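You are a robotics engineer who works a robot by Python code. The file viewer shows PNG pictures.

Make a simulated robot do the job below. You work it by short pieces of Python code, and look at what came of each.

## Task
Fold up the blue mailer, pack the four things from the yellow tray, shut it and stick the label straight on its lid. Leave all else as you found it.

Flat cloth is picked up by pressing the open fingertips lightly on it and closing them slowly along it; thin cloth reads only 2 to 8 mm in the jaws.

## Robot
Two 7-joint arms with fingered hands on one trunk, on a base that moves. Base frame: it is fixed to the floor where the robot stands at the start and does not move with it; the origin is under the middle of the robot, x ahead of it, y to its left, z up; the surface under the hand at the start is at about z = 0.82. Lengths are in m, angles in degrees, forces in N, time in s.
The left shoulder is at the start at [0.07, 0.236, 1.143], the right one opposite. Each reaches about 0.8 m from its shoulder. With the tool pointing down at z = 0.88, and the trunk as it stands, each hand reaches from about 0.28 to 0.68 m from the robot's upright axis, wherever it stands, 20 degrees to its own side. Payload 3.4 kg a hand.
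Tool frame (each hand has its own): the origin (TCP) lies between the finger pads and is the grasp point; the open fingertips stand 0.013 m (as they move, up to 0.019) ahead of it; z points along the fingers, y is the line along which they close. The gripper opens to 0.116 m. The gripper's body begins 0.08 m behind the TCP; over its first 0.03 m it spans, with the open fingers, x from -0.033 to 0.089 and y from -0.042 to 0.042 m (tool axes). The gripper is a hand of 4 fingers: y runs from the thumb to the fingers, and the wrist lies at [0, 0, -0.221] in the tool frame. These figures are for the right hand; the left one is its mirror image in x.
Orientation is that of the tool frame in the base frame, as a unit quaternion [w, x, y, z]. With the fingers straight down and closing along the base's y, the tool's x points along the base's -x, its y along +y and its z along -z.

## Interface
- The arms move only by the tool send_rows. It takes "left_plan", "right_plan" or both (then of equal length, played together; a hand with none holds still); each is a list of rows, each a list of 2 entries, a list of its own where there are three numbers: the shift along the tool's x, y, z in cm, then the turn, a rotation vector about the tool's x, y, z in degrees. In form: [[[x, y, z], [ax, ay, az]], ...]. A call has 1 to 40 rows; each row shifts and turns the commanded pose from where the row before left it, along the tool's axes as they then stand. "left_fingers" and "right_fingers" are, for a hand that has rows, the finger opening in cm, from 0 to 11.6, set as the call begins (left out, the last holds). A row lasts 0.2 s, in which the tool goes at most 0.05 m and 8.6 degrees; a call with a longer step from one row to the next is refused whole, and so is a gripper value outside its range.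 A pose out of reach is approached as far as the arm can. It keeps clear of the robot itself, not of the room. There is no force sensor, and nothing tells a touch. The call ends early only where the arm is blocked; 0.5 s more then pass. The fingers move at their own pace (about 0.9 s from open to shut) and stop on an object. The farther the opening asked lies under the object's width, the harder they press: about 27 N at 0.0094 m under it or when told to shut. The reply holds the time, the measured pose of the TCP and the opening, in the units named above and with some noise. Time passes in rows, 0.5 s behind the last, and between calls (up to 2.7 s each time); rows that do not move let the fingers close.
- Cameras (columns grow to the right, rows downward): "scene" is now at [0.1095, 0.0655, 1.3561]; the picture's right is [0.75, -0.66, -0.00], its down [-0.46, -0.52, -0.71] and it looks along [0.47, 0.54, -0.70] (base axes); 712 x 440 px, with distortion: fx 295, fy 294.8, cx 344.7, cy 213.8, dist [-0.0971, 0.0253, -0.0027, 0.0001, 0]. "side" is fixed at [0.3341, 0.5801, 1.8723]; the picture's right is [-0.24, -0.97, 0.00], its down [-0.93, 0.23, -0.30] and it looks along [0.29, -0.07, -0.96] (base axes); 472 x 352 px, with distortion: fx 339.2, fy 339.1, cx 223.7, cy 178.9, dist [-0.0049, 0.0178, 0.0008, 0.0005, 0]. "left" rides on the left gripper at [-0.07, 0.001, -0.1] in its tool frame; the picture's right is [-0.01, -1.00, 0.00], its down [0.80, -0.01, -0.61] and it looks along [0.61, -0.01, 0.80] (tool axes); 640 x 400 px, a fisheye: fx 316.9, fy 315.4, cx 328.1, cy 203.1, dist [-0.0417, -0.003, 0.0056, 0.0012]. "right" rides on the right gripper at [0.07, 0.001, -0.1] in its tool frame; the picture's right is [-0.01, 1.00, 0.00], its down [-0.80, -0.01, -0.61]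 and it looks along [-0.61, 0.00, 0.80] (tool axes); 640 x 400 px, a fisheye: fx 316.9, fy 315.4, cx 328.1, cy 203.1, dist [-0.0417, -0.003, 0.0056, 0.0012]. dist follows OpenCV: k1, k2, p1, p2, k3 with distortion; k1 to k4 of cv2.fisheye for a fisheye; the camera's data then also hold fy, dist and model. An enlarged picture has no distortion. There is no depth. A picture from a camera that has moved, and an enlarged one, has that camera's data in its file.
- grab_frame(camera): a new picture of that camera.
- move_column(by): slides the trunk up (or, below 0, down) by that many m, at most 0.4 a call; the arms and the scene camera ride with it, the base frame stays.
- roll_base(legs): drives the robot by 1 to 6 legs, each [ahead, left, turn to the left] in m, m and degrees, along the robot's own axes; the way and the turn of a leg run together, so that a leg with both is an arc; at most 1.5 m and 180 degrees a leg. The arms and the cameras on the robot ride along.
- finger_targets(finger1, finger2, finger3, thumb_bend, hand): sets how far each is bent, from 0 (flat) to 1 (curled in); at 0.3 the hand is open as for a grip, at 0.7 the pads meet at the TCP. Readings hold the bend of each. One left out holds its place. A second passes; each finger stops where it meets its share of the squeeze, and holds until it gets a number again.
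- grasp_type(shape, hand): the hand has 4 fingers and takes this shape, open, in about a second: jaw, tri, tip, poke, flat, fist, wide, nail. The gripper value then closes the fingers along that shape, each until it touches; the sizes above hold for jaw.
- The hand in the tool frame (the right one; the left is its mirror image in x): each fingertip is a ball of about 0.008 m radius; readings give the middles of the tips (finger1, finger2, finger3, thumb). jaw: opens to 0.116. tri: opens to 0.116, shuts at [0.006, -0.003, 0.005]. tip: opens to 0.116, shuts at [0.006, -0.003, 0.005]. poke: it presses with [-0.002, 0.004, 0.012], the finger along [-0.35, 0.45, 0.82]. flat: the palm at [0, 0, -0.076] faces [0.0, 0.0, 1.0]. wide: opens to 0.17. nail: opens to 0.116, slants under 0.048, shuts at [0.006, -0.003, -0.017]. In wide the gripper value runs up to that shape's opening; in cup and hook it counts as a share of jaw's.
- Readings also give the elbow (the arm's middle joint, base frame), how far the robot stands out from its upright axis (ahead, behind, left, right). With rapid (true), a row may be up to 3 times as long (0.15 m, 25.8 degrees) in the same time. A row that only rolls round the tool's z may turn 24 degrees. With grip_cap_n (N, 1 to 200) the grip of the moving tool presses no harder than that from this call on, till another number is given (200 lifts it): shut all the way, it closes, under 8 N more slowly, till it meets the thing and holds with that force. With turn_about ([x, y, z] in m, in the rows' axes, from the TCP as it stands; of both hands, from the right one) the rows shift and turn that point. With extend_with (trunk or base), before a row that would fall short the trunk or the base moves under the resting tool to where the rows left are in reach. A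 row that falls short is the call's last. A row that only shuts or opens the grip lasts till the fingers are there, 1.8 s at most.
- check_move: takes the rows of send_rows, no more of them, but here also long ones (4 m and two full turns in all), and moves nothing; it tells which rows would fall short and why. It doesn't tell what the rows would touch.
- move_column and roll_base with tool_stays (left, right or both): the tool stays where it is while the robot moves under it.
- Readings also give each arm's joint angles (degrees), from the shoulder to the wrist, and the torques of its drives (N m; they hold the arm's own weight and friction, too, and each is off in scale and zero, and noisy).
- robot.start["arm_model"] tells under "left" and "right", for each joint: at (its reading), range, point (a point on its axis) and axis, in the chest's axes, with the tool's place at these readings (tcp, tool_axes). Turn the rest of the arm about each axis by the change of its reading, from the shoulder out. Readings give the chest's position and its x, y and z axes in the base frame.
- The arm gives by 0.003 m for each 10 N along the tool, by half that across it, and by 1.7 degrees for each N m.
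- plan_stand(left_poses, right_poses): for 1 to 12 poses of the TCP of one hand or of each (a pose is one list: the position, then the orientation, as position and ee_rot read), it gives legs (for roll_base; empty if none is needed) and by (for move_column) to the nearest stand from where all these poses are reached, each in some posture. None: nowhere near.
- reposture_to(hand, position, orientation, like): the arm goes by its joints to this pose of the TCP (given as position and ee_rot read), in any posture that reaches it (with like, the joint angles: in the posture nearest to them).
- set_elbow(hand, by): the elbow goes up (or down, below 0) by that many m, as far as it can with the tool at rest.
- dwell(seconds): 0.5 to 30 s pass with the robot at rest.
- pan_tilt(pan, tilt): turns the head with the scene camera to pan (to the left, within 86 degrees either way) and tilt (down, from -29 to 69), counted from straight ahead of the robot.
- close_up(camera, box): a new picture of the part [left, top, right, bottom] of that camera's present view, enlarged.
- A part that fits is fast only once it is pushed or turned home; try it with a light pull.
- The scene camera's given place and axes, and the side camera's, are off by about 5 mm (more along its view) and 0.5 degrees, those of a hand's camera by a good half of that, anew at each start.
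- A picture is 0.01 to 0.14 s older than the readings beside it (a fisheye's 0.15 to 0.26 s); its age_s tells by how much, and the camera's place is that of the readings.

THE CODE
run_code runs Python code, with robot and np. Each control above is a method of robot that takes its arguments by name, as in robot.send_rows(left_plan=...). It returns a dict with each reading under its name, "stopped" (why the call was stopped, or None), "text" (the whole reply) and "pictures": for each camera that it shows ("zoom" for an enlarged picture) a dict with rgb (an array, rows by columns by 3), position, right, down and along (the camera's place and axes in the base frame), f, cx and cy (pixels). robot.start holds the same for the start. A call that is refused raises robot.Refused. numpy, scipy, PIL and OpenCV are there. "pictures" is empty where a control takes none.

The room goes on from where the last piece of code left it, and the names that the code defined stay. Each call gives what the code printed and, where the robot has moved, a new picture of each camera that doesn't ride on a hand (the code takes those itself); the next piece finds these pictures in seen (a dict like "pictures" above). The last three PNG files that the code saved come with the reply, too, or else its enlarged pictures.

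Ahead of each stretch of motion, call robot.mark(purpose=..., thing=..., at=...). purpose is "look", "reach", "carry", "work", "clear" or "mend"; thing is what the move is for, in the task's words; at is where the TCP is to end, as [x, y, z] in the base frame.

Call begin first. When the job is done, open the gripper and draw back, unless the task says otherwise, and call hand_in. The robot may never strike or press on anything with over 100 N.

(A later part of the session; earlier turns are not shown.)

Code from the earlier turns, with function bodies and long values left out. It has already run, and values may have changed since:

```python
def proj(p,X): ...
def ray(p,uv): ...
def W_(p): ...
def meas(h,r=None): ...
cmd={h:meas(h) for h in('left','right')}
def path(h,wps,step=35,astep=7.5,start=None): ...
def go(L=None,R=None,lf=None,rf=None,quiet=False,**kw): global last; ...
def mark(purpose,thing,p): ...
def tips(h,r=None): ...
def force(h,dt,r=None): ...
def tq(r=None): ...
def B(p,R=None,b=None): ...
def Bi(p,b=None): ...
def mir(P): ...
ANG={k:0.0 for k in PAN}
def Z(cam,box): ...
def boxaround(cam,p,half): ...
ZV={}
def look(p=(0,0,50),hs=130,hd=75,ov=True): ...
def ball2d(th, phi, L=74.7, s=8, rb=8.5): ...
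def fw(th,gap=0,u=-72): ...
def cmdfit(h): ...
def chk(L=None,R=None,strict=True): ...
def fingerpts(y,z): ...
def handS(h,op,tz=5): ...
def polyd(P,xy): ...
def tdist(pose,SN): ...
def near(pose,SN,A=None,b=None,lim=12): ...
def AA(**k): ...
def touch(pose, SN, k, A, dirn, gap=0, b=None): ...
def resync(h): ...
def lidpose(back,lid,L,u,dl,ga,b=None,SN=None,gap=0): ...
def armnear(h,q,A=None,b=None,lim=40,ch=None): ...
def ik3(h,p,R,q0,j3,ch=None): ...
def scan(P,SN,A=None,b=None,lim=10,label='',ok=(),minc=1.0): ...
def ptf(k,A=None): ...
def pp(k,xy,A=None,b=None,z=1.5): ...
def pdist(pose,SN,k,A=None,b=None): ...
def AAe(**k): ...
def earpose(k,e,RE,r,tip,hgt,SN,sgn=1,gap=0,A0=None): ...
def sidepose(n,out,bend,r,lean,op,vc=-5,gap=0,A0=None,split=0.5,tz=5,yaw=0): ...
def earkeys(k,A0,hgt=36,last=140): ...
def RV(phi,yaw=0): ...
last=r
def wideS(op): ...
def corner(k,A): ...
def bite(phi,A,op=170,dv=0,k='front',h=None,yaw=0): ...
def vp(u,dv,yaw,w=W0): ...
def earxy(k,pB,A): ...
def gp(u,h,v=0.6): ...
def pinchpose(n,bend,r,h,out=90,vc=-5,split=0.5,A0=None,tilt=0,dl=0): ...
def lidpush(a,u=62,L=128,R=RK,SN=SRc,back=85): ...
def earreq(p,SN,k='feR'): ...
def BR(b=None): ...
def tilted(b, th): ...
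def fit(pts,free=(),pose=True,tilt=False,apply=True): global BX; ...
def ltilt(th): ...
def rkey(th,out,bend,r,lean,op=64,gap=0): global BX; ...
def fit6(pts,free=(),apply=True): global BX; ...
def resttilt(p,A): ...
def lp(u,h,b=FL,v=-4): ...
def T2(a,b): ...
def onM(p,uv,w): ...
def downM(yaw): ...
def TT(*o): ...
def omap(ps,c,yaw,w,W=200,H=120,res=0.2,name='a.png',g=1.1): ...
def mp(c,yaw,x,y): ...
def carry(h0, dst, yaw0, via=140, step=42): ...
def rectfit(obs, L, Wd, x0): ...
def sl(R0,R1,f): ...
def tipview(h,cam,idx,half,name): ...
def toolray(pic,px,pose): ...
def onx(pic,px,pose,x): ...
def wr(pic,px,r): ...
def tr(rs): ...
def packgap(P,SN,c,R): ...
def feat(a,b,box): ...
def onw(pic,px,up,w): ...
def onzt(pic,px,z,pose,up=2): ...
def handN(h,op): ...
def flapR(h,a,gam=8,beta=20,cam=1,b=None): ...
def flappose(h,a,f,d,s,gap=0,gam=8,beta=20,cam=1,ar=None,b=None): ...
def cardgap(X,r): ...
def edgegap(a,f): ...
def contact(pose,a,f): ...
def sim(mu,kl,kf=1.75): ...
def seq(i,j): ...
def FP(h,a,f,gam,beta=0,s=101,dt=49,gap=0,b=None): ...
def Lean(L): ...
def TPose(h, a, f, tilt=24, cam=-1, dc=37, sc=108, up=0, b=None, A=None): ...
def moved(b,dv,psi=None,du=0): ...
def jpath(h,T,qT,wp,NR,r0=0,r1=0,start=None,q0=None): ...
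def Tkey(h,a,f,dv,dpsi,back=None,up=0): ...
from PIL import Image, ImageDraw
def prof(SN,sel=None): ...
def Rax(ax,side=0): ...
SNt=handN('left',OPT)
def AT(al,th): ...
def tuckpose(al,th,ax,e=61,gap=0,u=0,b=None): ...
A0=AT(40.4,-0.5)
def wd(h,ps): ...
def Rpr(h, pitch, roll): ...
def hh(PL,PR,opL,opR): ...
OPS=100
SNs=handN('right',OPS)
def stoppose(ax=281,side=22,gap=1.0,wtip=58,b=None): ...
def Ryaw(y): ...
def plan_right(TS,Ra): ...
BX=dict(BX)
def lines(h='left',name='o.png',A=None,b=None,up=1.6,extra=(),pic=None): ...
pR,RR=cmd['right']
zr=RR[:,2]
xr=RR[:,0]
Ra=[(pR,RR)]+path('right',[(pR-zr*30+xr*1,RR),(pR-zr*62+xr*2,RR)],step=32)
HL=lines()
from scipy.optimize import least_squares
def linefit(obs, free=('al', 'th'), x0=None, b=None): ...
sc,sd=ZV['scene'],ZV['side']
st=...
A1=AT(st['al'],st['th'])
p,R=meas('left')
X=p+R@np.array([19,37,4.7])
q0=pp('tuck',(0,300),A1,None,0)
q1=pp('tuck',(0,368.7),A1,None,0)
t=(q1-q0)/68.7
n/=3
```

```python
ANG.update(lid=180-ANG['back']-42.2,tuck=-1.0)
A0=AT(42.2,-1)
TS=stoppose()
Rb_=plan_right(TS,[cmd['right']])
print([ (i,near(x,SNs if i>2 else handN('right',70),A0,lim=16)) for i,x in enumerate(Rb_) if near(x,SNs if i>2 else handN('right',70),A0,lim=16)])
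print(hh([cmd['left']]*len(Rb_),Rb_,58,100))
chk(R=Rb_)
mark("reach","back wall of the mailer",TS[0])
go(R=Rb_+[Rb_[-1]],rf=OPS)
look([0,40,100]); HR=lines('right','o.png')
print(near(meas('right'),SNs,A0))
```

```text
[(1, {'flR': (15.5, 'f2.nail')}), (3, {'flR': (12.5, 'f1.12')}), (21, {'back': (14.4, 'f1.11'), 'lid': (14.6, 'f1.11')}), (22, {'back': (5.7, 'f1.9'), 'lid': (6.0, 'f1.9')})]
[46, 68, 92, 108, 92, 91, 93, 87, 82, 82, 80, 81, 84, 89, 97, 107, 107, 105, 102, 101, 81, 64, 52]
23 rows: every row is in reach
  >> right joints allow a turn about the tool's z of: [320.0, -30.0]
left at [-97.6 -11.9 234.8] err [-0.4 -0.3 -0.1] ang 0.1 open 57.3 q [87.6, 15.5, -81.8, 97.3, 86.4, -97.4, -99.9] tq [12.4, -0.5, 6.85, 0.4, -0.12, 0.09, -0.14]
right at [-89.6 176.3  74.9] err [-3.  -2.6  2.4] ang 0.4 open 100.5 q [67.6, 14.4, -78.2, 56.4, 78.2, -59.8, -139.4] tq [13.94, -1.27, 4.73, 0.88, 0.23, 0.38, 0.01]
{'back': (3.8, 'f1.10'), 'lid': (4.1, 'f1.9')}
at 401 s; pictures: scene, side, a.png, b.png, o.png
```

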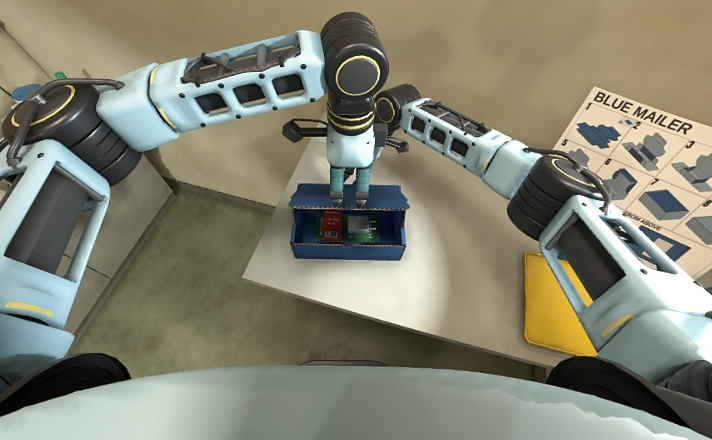

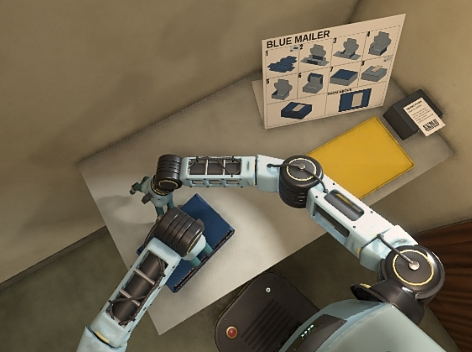

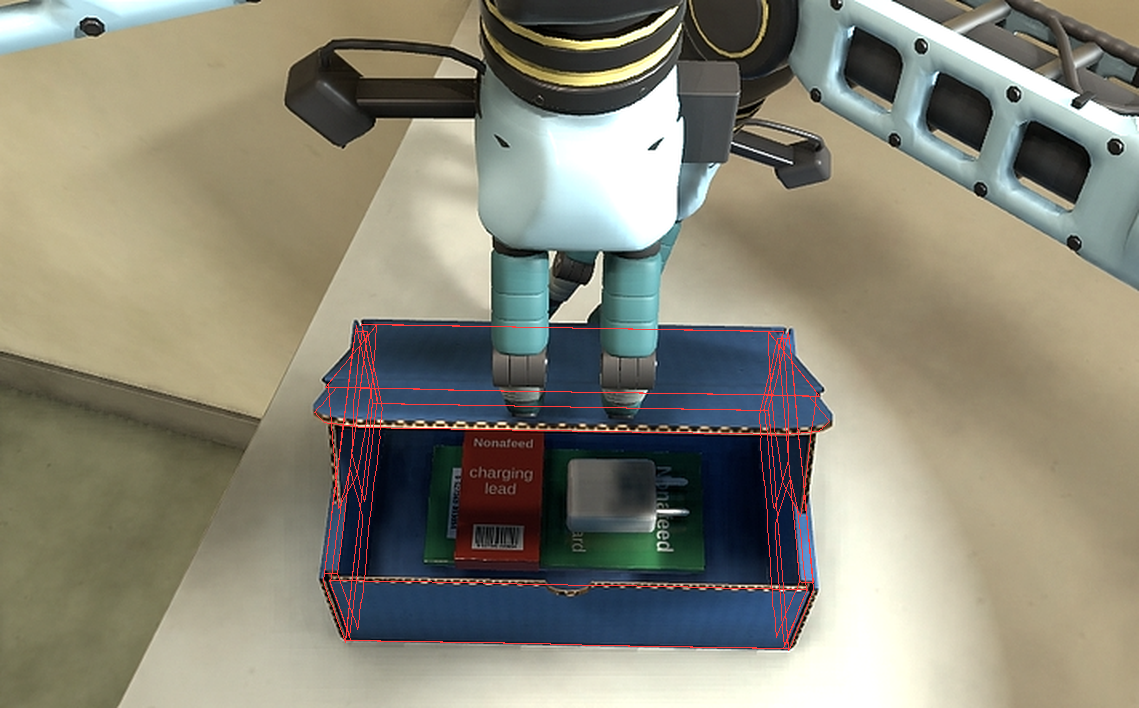

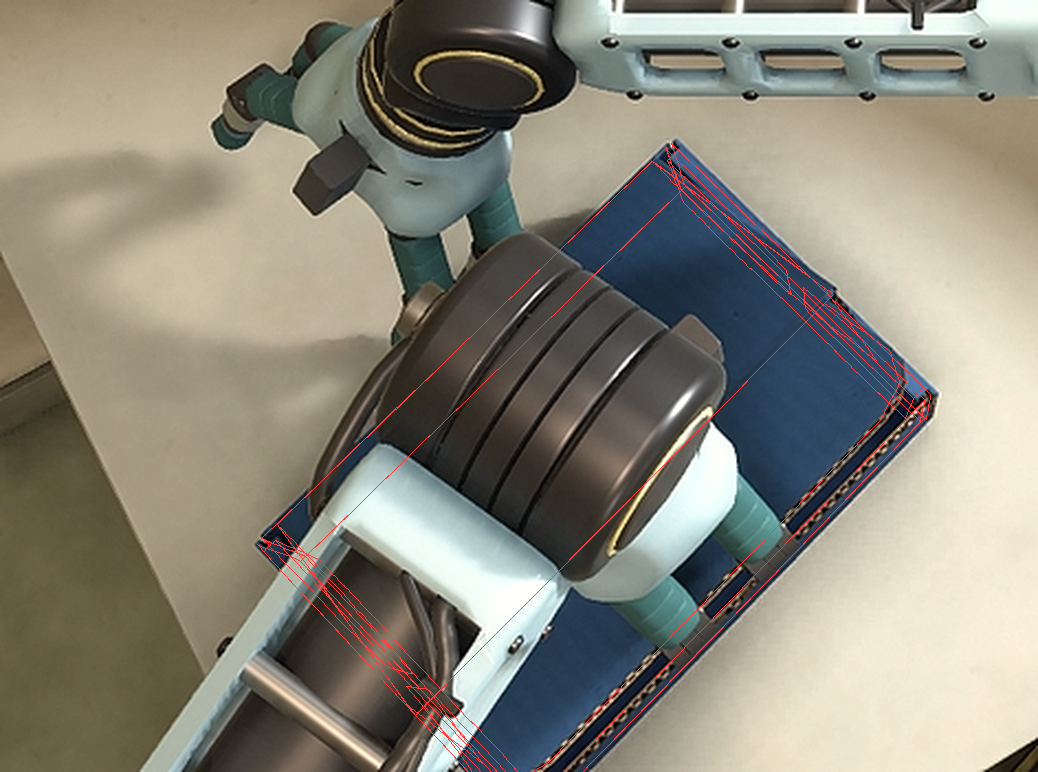

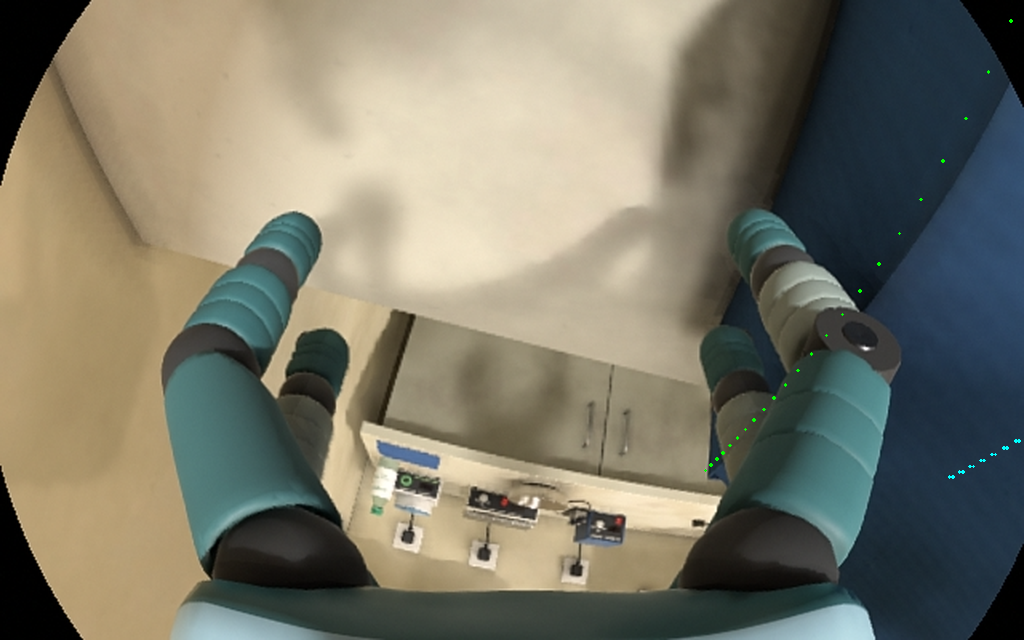

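```python
print(last['right_fingertips']); print(last['left_fingertips'])
T=tips('right'); print(np.round([Bi(t) for t in T],1))
p,R=meas('right'); print(np.round([(t-p)@R for t in T],1))
for tz in (5,0,-3):
    print(tz,near(meas('right'),handS('right',100,tz),A0,lim=15))
st=linefit([(HR,1.6,'lid',151.2,0,(940,200)),(HR,1.6,'lid',151.2,0,(1000,100)),(HR,1.6,'back',76,0,(790,140))],free=('dv',))
```

```text
[[0.0196, 0.0587, 0.0059], [-0.0187, 0.0581, 0.0048], [-0.0187, -0.058, 0.0048], [0.0181, -0.0577, 0.0052]]
[[-0.0189, 0.0369, 0.0036], [0.0191, 0.0359, 0.004], [0.0184, -0.0378, 0.0039], [-0.018, -0.0366, 0.0048]]
[[ 15.1  96.   51.6]
 [-20.   96.1  67.1]
 [-12.4 210.1  88. ]
 [ 21.5 210.1  73.8]]
[[ 19.6  58.7   5.9]
 [-18.7  58.1   4.8]
 [-18.7 -58.    4.8]
 [ 18.1 -57.7   5.2]]
5 {'back': (3.8, 'f1.10'), 'lid': (4.1, 'f1.9')}
0 {'back': (1.3, 'f1.11'), 'lid': (1.3, 'f1.10')}
-3 {'back': (0.4, 'f1.11'), 'lid': (0.4, 'f1.11')}
{'al': 42.2, 'th': -1.0, 'dv': -2.7} res [-0.   3.2 -5.4]
at 401 s; pictures: none, as the robot has not moved
```

```python
keys=[(41.3,5,272.5,62),(40.6,13,274,61.5),(40.0,21,275.5,61),(39.6,28,277,60.5),(39.2,35,279,60)]
P1=[tuckpose(al,th,ax,e=e,gap=-1.5)[0] for al,th,ax,e in keys]
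print([np.round(Bi(x[0]),1).tolist() for x in [cmd['left']]+P1])
pr,Rr=cmd['right']; pr2=pr+BR()@np.array([0,-4.,0])
t0=tq()
mark("work","tuck of the mailer's lid",P1[-1][0])
go(L=P1+[P1[-1]],R=[(pr2,Rr)]*6)
ANG.update(lid=180-ANG['back']-39.2,tuck=35)
t1=tq()
for h in ('left','right'): print(h, force(h,t1[h]-t0[h]))
look([0,0,110]); HL=lines()
```

```text
[[-0.0, -35.7, 234.9], [-0.0, -41.8, 229.8], [-0.0, -48.2, 221.4], [-0.0, -53.1, 212.7], [-0.0, -56.0, 205.3], [0.0, -58.2, 198.2]]
  >> left joints allow a turn about the tool's z of: [80.0, -270.0]
  >> right joints allow a turn about the tool's z of: [320.0, -30.0]
left at [-97.3 -33.2 198.4] err [0.5 0.9 0.2] ang 0.3 open 57.9 q [85.1, 17.6, -86.5, 108.0, 77.1, -93.4, -91.4] tq [10.53, -0.59, 6.48, 0.95, -0.3, 0.09, -0.09]
right at [-87.9 173.2  75.1] err [-1.2 -1.7  2.6] ang 0.5 open 100.5 q [67.4, 15.3, -78.3, 58.1, 77.8, -59.7, -138.4] tq [14.13, -1.72, 4.69, 0.74, 0.28, 0.35, -0.02]
left [-0.2 -0.6  2.2]
right [ 0.1  0.2 -0.1]
at 403 s; pictures: scene, side, a.png, b.png, o.png
```

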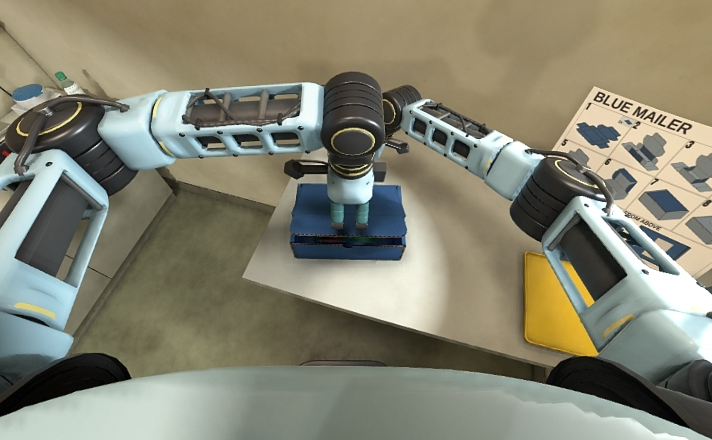

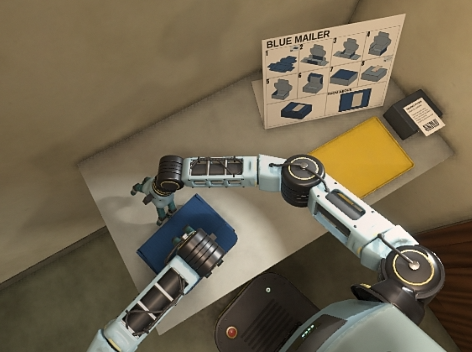

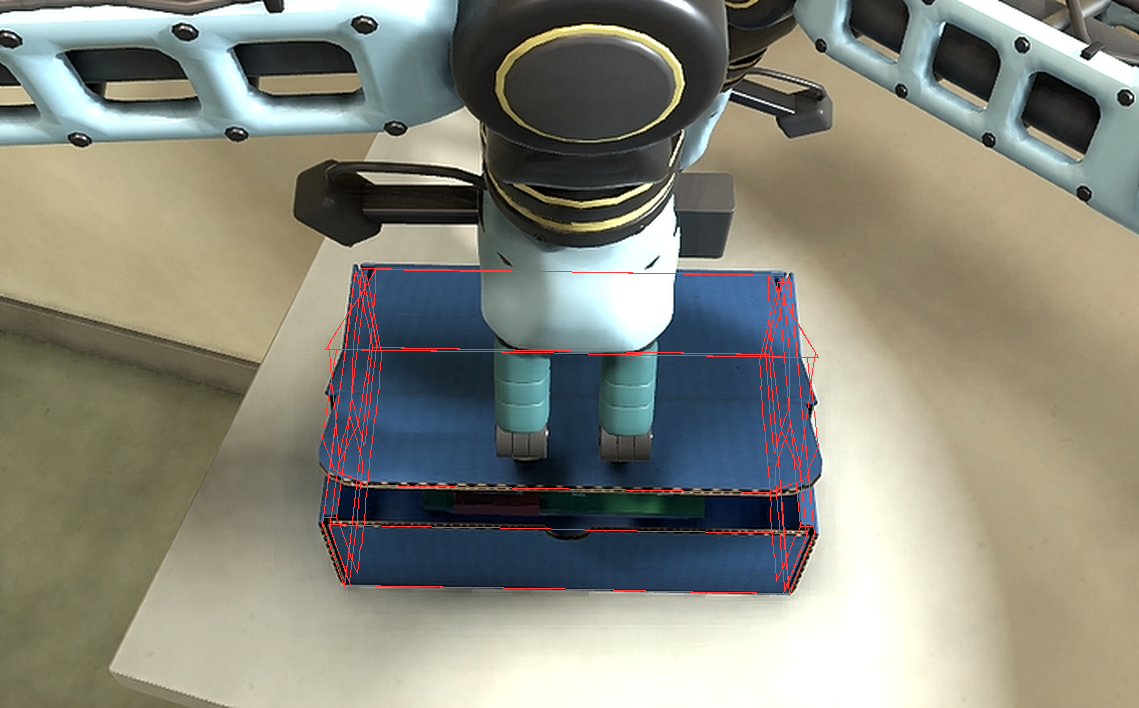

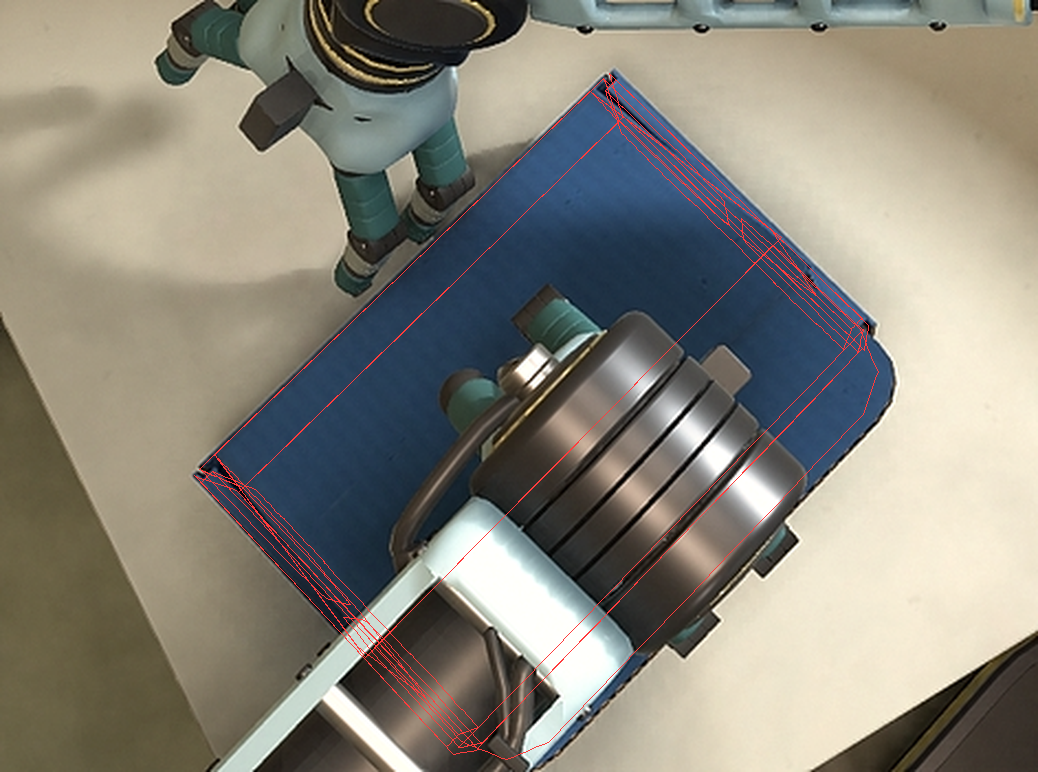

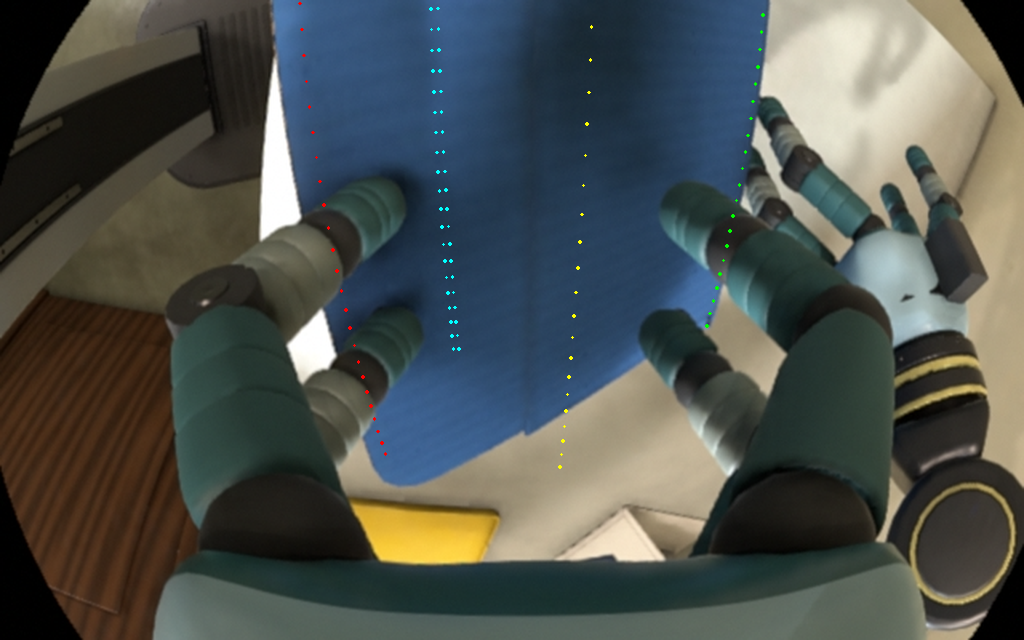

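```python
sc,sd=ZV['scene'],ZV['side']
st=linefit([(HL,1.6,'lid',300,0,(528,200)),(HL,1.6,'lid',300,0,(526,433)),(HL,1.6,'tuck',368.7,0,(285,110)),(sc,1.6,'lid',300,0,(326,392)),(sc,1.6,'lid',300,0,(817,403)),(sc,1.6,'tuck',368.7,0,(570,484)),(sd,2.2,'tuck',368.7,0,(850,452))])
def ballrel(st,h='left',t=(19,37,4.7)):
    A1=AT(st['al'],st['th'])
    p,R=meas(h); X=p+R@np.array(t)
    q0=pp('tuck',(0,300),A1,None,0); q1=pp('tuck',(0,368.7),A1,None,0); tt=(q1-q0)/68.7; n=q0-pp('tuck',(0,300),A1,None,3); n/=3
    print('ball e %.1f height %.1f'%((X-q0)@tt,(X-q0)@n),'ball',np.round(Bi(X),1),'tip',np.round(Bi(q1),1),'crease',np.round(Bi(q0),1))
ballrel(st)
```

```text
{'al': 30.8, 'th': 3.5, 'dv': 0.0} res [-0.7 -1.4 -3.2 -0.2  2.1 -3.1  6.1]
ball e 54.0 height 10.1 ball [ 19.3 -93.2 187.9] tip [  -0.  -110.8  185.8] crease [ -0.  -49.8 154.2]
at 403 s; pictures: none, as the robot has not moved
```

```python
ANG.update(lid=180-ANG['back']-30.8,tuck=3.5)
SN0=handN('left',2)
S,N=SN0
for n in ('f3.6','f3.9','f3.12','f3.16','f3.nail'): print(n,np.round(S[list(N).index(n)],1))
iK,iT=list(N).index('f3.6'),list(N).index('f3.16')
ld=S[iK,:3]-S[iT,:3]; ld/=np.linalg.norm(ld); ln=np.array([0,ld[2],-ld[1]]); 
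if ln[2]<0: ln=-ln
print(ld,ln)
def wedge(al,th,ax,m=18,gap=0,b=None):
    A=AT(al,th)
    q=pp('tuck',(0,368.7),A,b,0)
    _,R=B([0,0,0],Rax(ax),b)
    t=np.array([0,S[iT,1],S[iT,2]])+ld*m+ln*(8.4+gap)
    return (q-R@t,R),A
for al,th,ax,m in [(42,0,262,0),(42,0,262,18),(38,0,262,18),(34,0,262,18),(37,30,265,18),(36,60,272,18),(36,80,285,18),(36,90,295,18)]:
    ps,A=wedge(al,th,ax,m)
    print(al,th,ax,np.round(Bi(ps[0]),1),near(ps,SN0,A,lim=25),round(wd('left',ps)))
```

```text
f3.6 [ 19.  -37.9 -32.   10. ]
f3.9 [ 19.  -29.2 -20.9   9. ]
f3.12 [ 19.  -20.6  -9.8   8.6]
f3.16 [19. -9.  5.  8.]
f3.nail [ 16.  -10.2  16.4   1.5]
[ 0.     -0.6154 -0.7882] [ 0.     -0.7882  0.6154]
42 0 262 [ -0.  -97.4 235.6] {'tuck': (0.4, 'f3.16')} 412
42 0 262 [  -0.  -110.3  223.1] {'tuck': (-0.2, 'f3.12')} 401
38 0 262 [   0.  -120.2  211.5] {'tuck': (-0.2, 'f3.12')} 392
34 0 262 [  -0.  -129.2  199.3] {'tuck': (-0.2, 'f3.12')} 385
37 30 265 [  -0.  -136.5  174.4] {'tuck': (-0.2, 'f3.12')} 372
36 60 272 [   0.  -133.   132.6] {'tuck': (-0.2, 'f3.12')} 360
36 80 285 [   0.  -118.3  106.7] {'tuck': (-0.2, 'f3.12')} 344
36 90 295 [  -0.  -107.2   94.5] {'front': (13.5, 'f3.nail'), 'tuck': (-0.2, 'th.12')} 337
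at 403 s; pictures: none, as the robot has not moved
```

```python
W0,A42=wedge(42,0,262,m=3,gap=0)
P=[B([0,-64,214],Rax(274)),B([0,-74,232],Rax(269)),B([0,-87,240],Rax(265)),W0]
for x,al in zip(P,(35,40,42,42)): print(near(x,SN0,AT(al,0),lim=15))
chk(L=P)
mark("mend","tuck of the mailer's lid",W0[0])
go(L=P+[P[-1]],lf=2)
ANG.update(lid=180-ANG['back']-40,tuck=0)
look([0,0,130]); HL=lines()
```

```text
{'tuck': (9.3, 'f1.nail')}
{'tuck': (-0.4, 'f1.nail')}
{'tuck': (1.5, 'f3.nail')}
{'tuck': (0.4, 'f3.15')}
4 rows: every row is in reach
  >> left joints allow a turn about the tool's z of: [70.0, -270.0]
left at [-100.4  -75.5  232.2] err [-1.6 -0.1 -1.3] ang 0.4 open 33.6 q [85.2, 16.6, -80.3, 103.4, 95.0, -99.5, -93.6] tq [10.83, -1.56, 6.47, 0.13, 0.1, 0.07, -0.11]
right at [-88.  173.4  75. ] err [-1.3 -1.6  2.5] ang 0.5 open 100.5 q [67.4, 15.3, -78.3, 58.2, 77.8, -59.7, -138.4] tq [13.63, -2.15, 4.71, 0.73, 0.28, 0.35, -0.04]
at 404 s; pictures: scene, side, a.png, b.png, o.png
```

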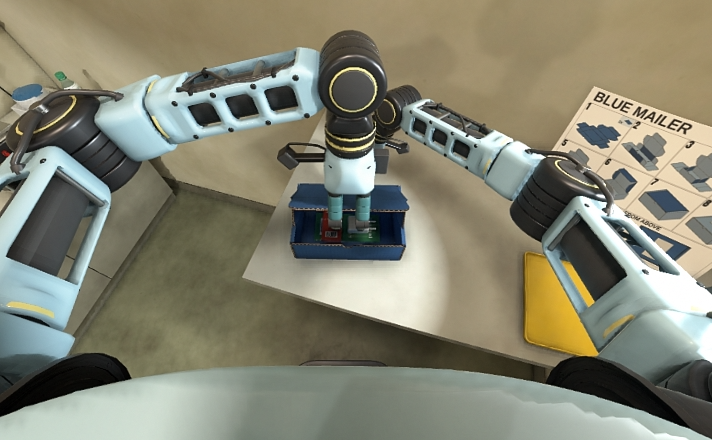

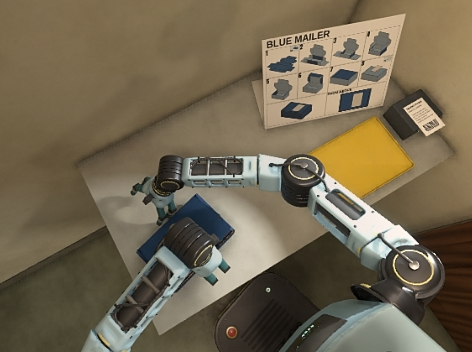

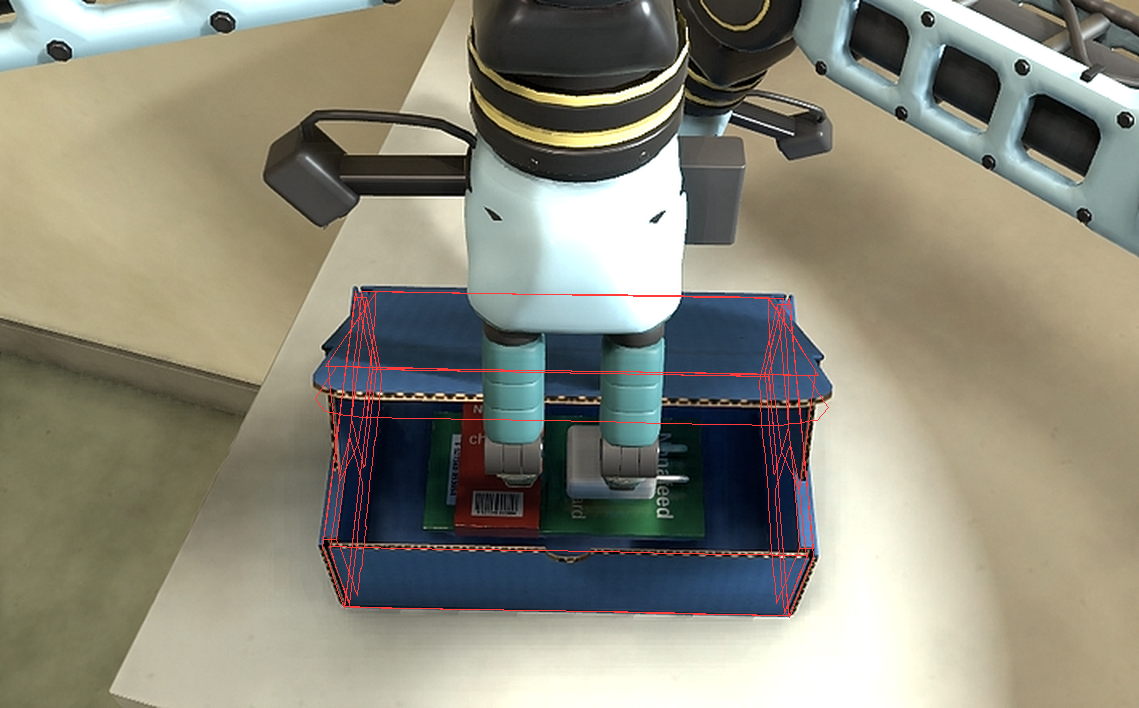

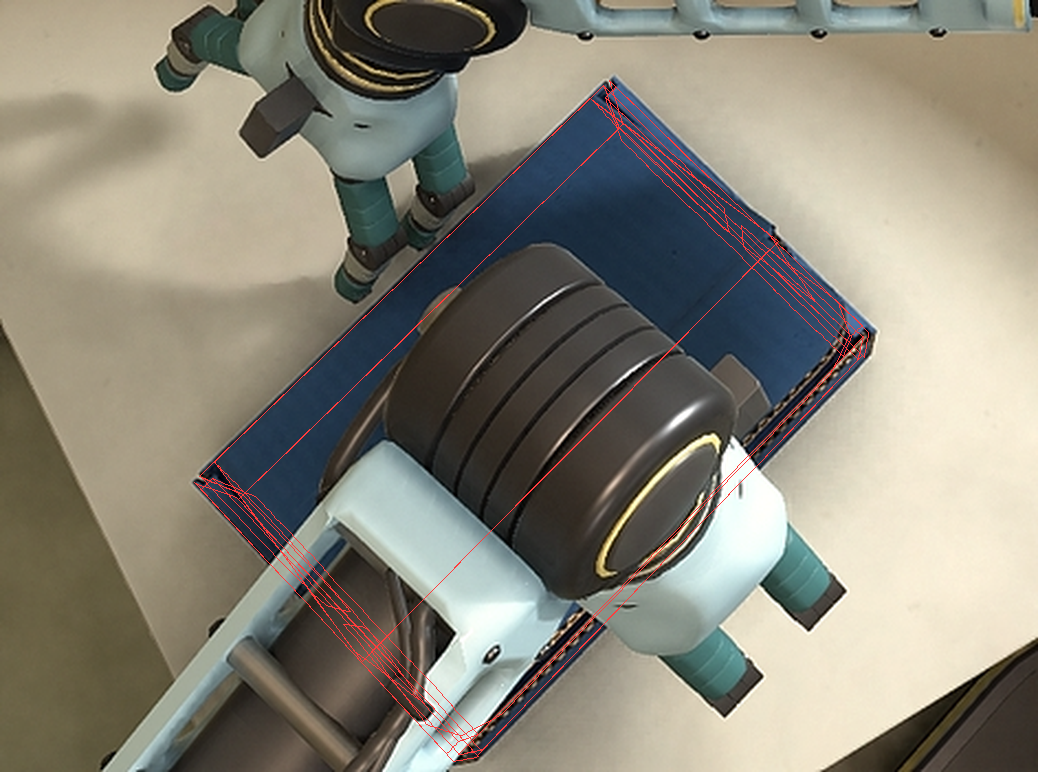

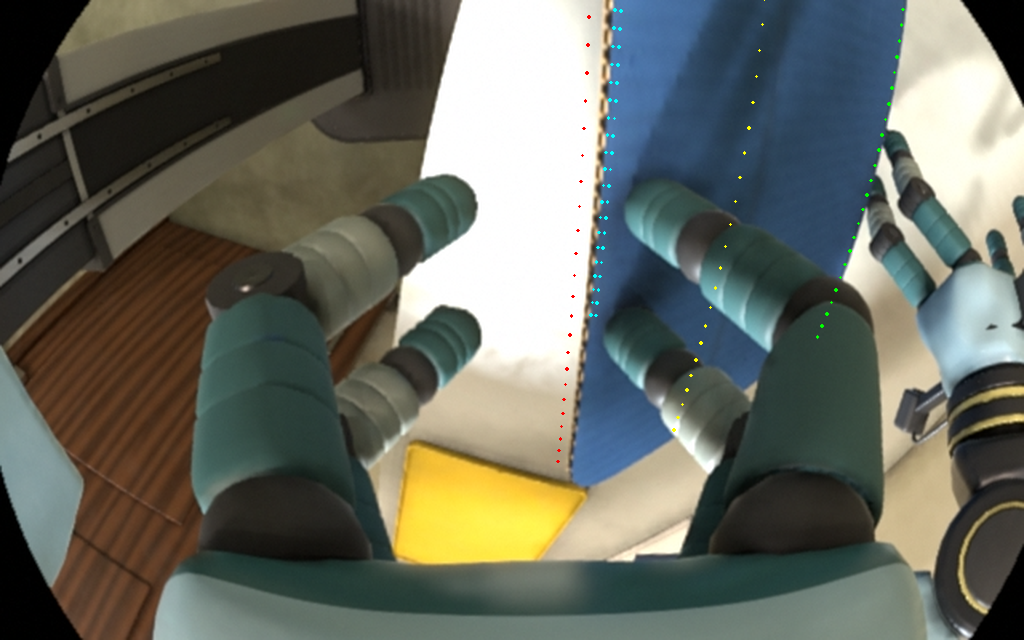

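```python
print(last['left_fingertips'], last['left_bend'], last['time_s'])
r=robot.grab_frame(camera='left'); print({k:v for k,v in r.items() if k not in('pictures',)})
HL=lines()
```

```text
[[-0.0189, 0.0183, 0.0039], [0.0192, 0.0194, 0.0042], [0.0186, -0.027, 0.0045], [-0.0183, -0.0271, 0.0048]] [0.63, 0.63, 0.57, 0.56] 404.4
{'stopped': None, 'text': 'taken', 'taken': ''}
at 404 s; pictures: o.png
```

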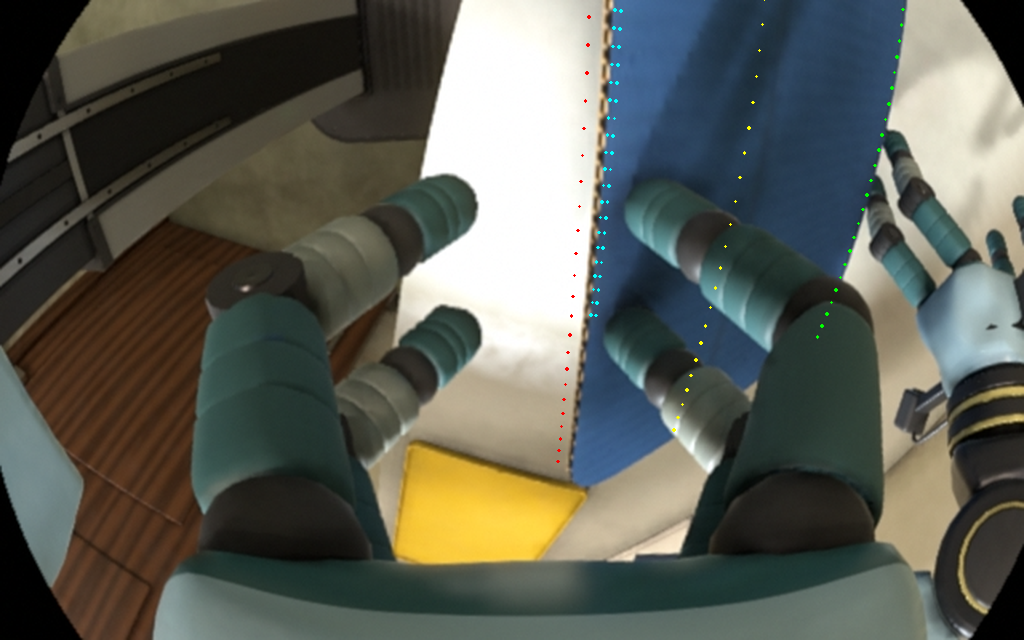

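```python
sc,sd=ZV['scene'],ZV['side']
st=linefit([(HL,1.6,'tuck',368.7,0,(611,100)),(HL,1.6,'lid',300,0,(783,30)),(sc,1.6,'lid',300,0,(322,350)),(sc,1.6,'lid',300,0,(822,358)),(sc,1.6,'tuck',368.7,0,(570,393)),(sd,2.2,'lid',300,0,(775,227))])
ballrel(st,t=(19,-27,4.6))
OPW=38
SNw=handN('left',OPW); S,N=SNw
iK,iT=list(N).index('f3.6'),list(N).index('f3.16')
print(S[iK],S[iT])
ld=S[iK,:3]-S[iT,:3]; ld/=np.linalg.norm(ld); ln=np.array([0,ld[2],-ld[1]])
if ln[2]<0: ln=-ln
print(np.degrees(np.arctan2(-ld[1],-ld[2])))
# real knuckle place from the hand picture
p,R=meas('left')
def tp(px,x,pic=HL,up=1.6,h='left'):
    o,d=toolray(pic,px,up) if False else (None,None)
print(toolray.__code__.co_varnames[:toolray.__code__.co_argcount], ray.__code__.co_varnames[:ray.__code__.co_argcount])
for nm,t in (('knuckle model',[-19,S[iK,1],S[iK,2]]),('ball',[-19,-27,4.6]),('Fball',[-19,18.5,4])):
    print(nm,np.round(np.array(proj(HL,W_(p+R@np.array(t))))*1.6))
```

```text
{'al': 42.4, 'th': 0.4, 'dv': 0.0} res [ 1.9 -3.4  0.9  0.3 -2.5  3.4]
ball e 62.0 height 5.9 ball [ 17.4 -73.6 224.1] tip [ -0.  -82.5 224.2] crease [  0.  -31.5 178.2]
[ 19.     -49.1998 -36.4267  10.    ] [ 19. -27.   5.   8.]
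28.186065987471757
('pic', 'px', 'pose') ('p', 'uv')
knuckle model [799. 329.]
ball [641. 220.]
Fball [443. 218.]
at 404 s; pictures: none, as the robot has not moved
```

```python
ANG.update(lid=180-ANG['back']-42,tuck=0.4)
HG=Bi(pp('lid',(0,151.2)))
print(HG)
def wedgeP(rho,psi,ax,m=14,b=None):
    q=B([0,HG[1]-rho*np.cos(np.radians(psi)),HG[2]+rho*np.sin(np.radians(psi))],None,b)
    _,R=B([0,0,0],Rax(ax),b)
    t=np.array([0,S[iT,1],S[iT,2]])+ld*m+ln*8.4
    return (q-R@t,R)
def pol(al,th):
    q=Bi(pp('tuck',(0,368.7),AT(al,th),None,0))-HG
    return np.hypot(q[1],q[2]),np.degrees(np.arctan2(q[2],-q[1]))
for al,th in [(42,0),(39,4),(38,15),(38,30),(38,45),(37,60),(36,75),(35,85)]:
    r_,s_=pol(al,th); ps=wedgeP(r_,s_,254)
    print(al,th,round(r_,1),round(s_,1),np.round(Bi(ps[0]),1),near(ps,SNw,AT(al,th),lim=20))
def knuck(al,th,ax,e=36,gap=0,b=None):
    A=AT(al,th)
    q=pp('tuck',(0,300+e),A,b,0); n=q-pp('tuck',(0,300+e),A,b,3); n/=3
    _,R=B([0,0,0],Rax(ax),b)
    return (q+n*(10+gap)-R@np.array([0,S[iK,1],S[iK,2]]),R),A
for al,th,ax in [(35,85,254),(34,97,254),(32,109,254),(27,109,254),(24,109,254),(22,107,254),(22,107,248)]:
    ps,A=knuck(al,th,ax)
    print(al,th,ax,np.round(Bi(ps[0]),1),'tip',np.round(Bi(pp('tuck',(0,368.7),A,None,0)),1)[1:],near(ps,SNw,A,lim=25),round(wd('left',ps)),hh([ps],[cmd['right']],OPW,100))
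```

```text
[ 0.     77.3124 76.6885]
42 0 217.5 42.4 [   0.  -123.7  231.4] {'tuck': (-0.0, 'f3.13')}
39 4 217.5 38.1 [   0.  -134.1  219. ] {'tuck': (-0.0, 'f3.13')}
38 15 216.2 33.7 [   0.  -143.   204.6] {'tuck': (-0.0, 'f3.13')}
38 30 211.6 29.0 [   0.  -148.1  187.4] {'tuck': (-0.0, 'f3.13')}
38 45 204.0 24.5 [   0.  -148.7  169.5] {'tuck': (-0.0, 'f3.13')}
37 60 193.6 19.3 [   0.  -145.7  148.8] {'tuck': (-0.0, 'f3.13')}
36 75 180.5 14.6 [   0.  -137.8  130.1] {'tuck': (-0.0, 'f3.13')}
35 85 170.6 11.4 [  -0.  -130.2  118.4] {'tuck': (-4.0, 'f3.6')}
35 85 254 [   0.  -133.9  120.4] tip [-89.9 110.4] {'lid': (24.5, 'f3.5'), 'tuck': (0.0, 'f3.6')} 415 [98]
34 97 254 [  -0.  -130.   111.6] tip [-78.6  99.4] {'lid': (20.6, 'th.4'), 'tuck': (-0.0, 'f3.6')} 420 [92]
32 109 254 [  -0.  -125.5  101.6] tip [-65.8  88.9] {'front': (17.4, 'f3.14'), 'lid': (14.6, 'f3.3'), 'tuck': (-0.0, 'f3.6')} 426 [86]
27 109 254 [  -0.  -129.    88.7] tip [-66.3  76.4] {'front': (10.5, 'f3.12'), 'lid': (12.4, 'f3.3'), 'tuck': (0.0, 'f3.6')} 426 [87]
24 109 254 [  -0.  -130.6   80.9] tip [-66.1  68.9] {'front': (6.0, 'f3.11'), 'lid': (11.0, 'f3.3'), 'tuck': (-0.0, 'th.6')} 428 [88]
22 107 254 [  -0.  -132.6   76.1] tip [-68.1  64.1] {'front': (4.0, 'f3.10'), 'lid': (11.1, 'f3.3'), 'tuck': (0.0, 'f3.6')} 427 [89]
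22 107 248 [  -0.  -134.5   82.2] tip [-68.1  64.1] {'front': (5.6, 'f3.9'), 'lid': (7.6, 'f3.2'), 'tuck': (0.0, 'f3.6')} 443 [71]
at 404 s; pictures: none, as the robot has not moved
```

```python
P=[B([0,-111,238],Rax(258)),wedgeP(218,42,254),wedgeP(217,39.5,254),wedgeP(212,37.3,254),wedgeP(206,35,254),wedgeP(201,32.5,254),wedgeP(198,30,254)]
chk(L=P)
t0=tq()
mark("work","tuck of the mailer's lid",P[-1][0])
go(L=P+[P[-1]],lf=OPW)
t1=tq()
for h in ('left','right'): print(h, force(h,t1[h]-t0[h]))
print(last['left_fingertips'],last['right_fingertips'])
ANG.update(lid=180-ANG['back']-40,tuck=35)
look([0,0,130]); HL=lines()
```

```text
7 rows: every row is in reach
  >> left joints allow a turn about the tool's z of: [70.0, -270.0]
left at [ -99.1 -111.   182.6] err [ 0.6 -0.7 -1.2] ang 0.3 open 39.1 q [78.0, 16.9, -83.2, 104.0, 95.3, -97.0, -93.3] tq [10.96, -1.05, 6.23, 1.17, 0.05, 0.02, -0.1]
right at [-87.9 173.4  74.9] err [-1.2 -1.5  2.4] ang 0.5 open 100.5 q [67.4, 15.2, -78.3, 58.1, 77.8, -59.7, -138.4] tq [14.0, -1.87, 4.6, 0.98, 0.31, 0.38, 0.02]
left [0.3 0.2 0.4]
right [-0.   0.1 -0.4]
[[-0.0184, 0.027, 0.0048], [0.0192, 0.0264, 0.0038], [0.0195, -0.0257, 0.004], [-0.0178, -0.0277, 0.0043]] [[0.0196, 0.0587, 0.0059], [-0.0187, 0.0581, 0.0048], [-0.0187, -0.058, 0.0048], [0.0181, -0.0577, 0.0052]]
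at 406 s; pictures: scene, side, a.png, b.png, o.png
```

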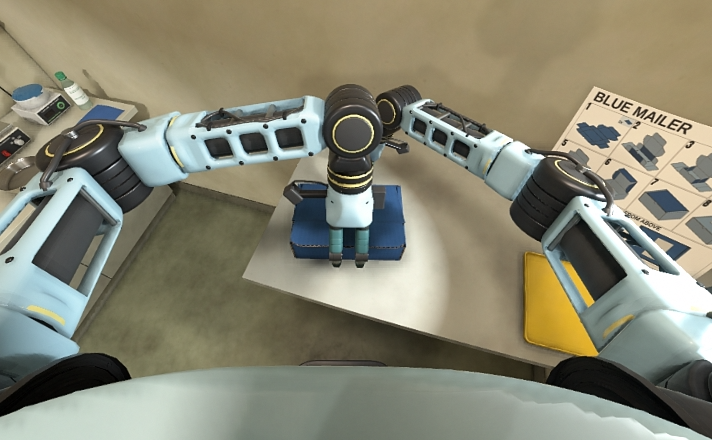

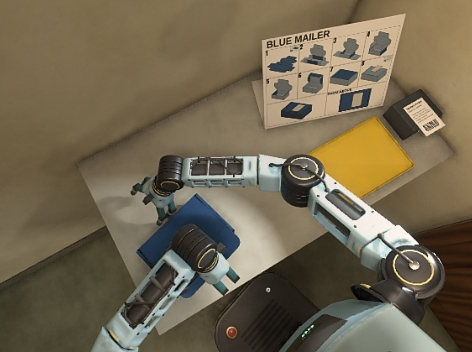

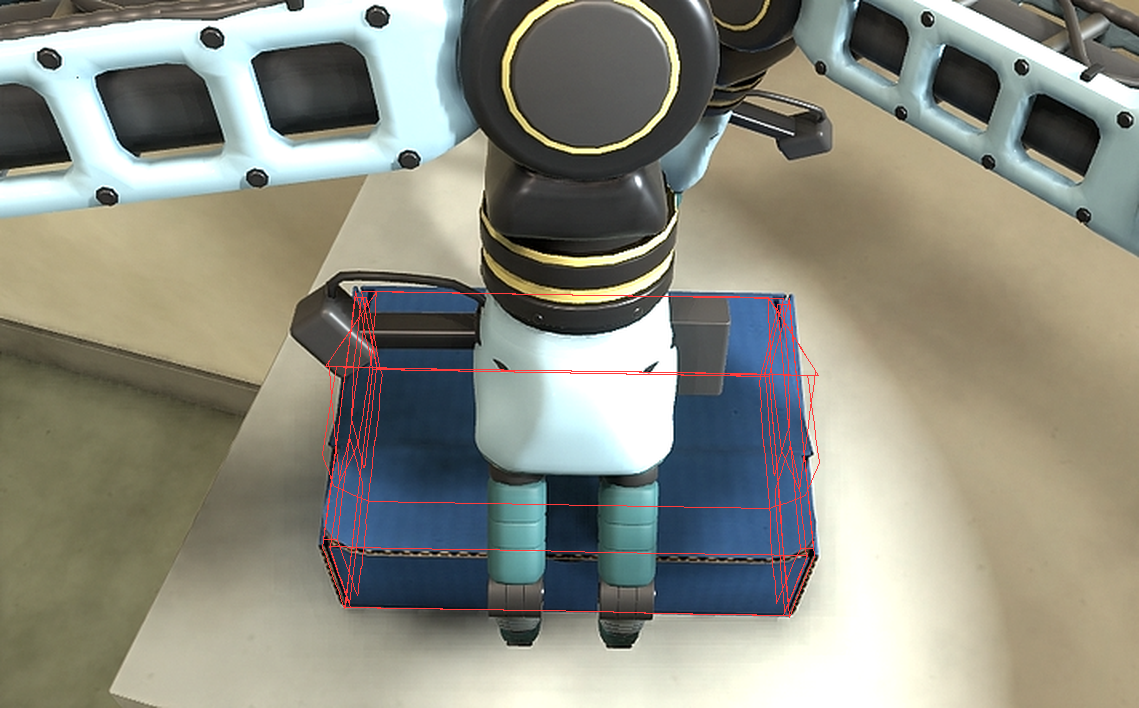

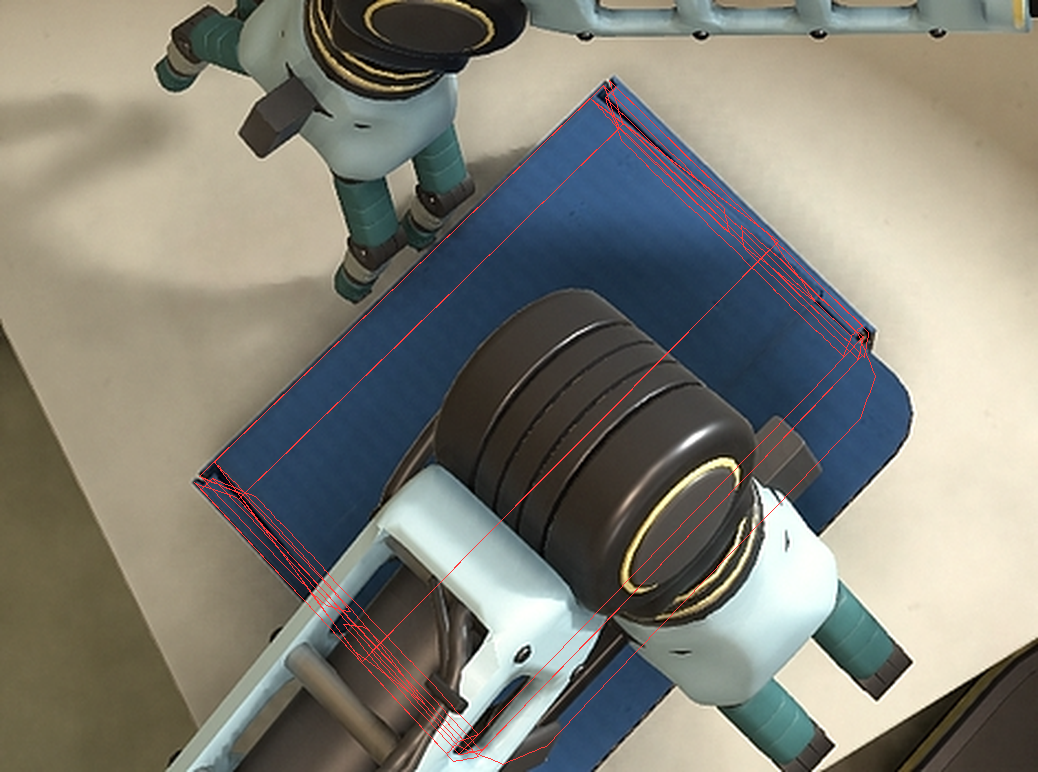

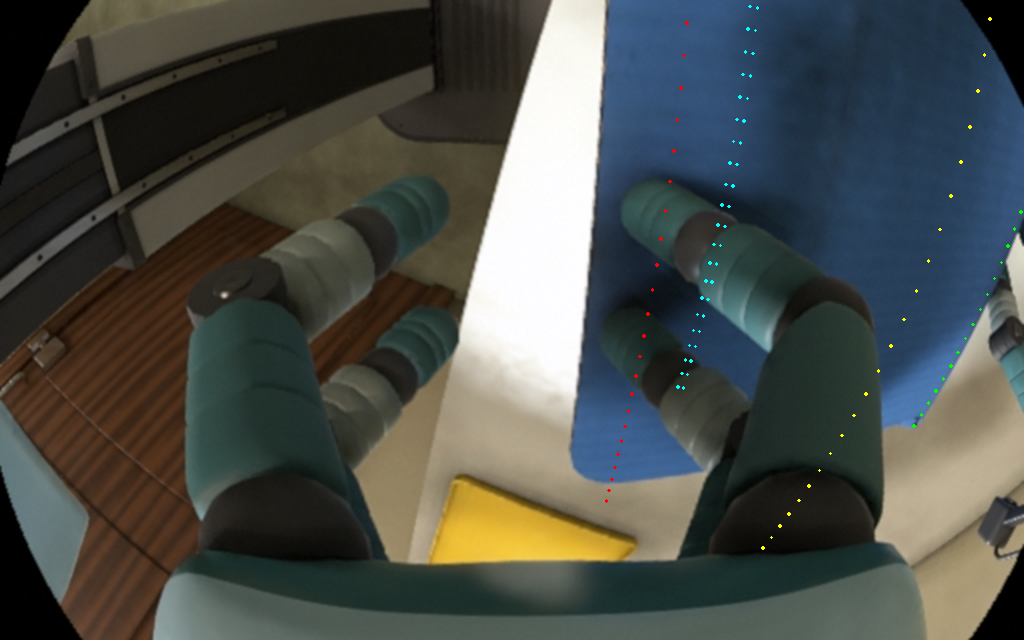

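```python
sc,sd=ZV['scene'],ZV['side']
st=linefit([(HL,1.6,'tuck',368.7,0,(601,100)),(sc,1.6,'lid',300,0,(329,443)),(sc,1.6,'lid',300,0,(813,454)),(sc,1.6,'tuck',368.7,0,(570,553)),(sd,2.2,'tuck',368.7,0,(860,497))],x0={'al':24,'th':3})
ballrel(st,t=(19,-27,4.6))
W1=wedgeP(220,31,254,m=20)
print(np.round(Bi(cmd['left'][0]),1),np.round(Bi(W1[0]),1))
Xb=Bi(W1[0]+W1[1]@np.array([0,-27,4.6]))-HG; print('ball rho,psi',np.hypot(Xb[1],Xb[2]),np.degrees(np.arctan2(Xb[2],-Xb[1])))
mid=((cmd['left'][0]+W1[0])/2+np.array([0,0,2.]),W1[1])
mark("mend","tuck of the mailer's lid",W1[0])
go(L=[mid,W1,W1,W1])
ANG.update(lid=180-ANG['back']-32,tuck=0.5)
look([0,0,130]); HL=lines()
```

```text
{'al': 24.9, 'th': 4.8, 'dv': 0.0} res [ 2.  -1.4  0.9 -5.2  6.5]
ball e 60.4 height 10.2 ball [  19.6 -110.4  170.9] tip [   0.  -121.7  164.2] crease [  0.  -57.2 140.7]
[   0.  -134.5  183.8] [   0.  -155.8  193.8]
ball rho,psi 233.47655205839064 26.78258891979632
  >> left joints allow a turn about the tool's z of: [80.0, -300.0]
left at [-100.2 -132.6  192.4] err [-0.1 -0.9 -1.4] ang 0.3 open 38.7 q [78.5, 17.5, -83.1, 108.7, 96.4, -96.7, -89.1] tq [10.53, -1.1, 6.75, 0.53, 0.11, -0.07, -0.14]
right at [-87.9 173.3  75.1] err [-1.2 -1.6  2.6] ang 0.5 open 100.5 q [67.2, 15.1, -78.3, 57.7, 77.8, -59.5, -138.7] tq [13.58, -1.94, 4.66, 0.79, 0.29, 0.34, -0.02]
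at 407 s; pictures: scene, side, a.png, b.png, o.png
```

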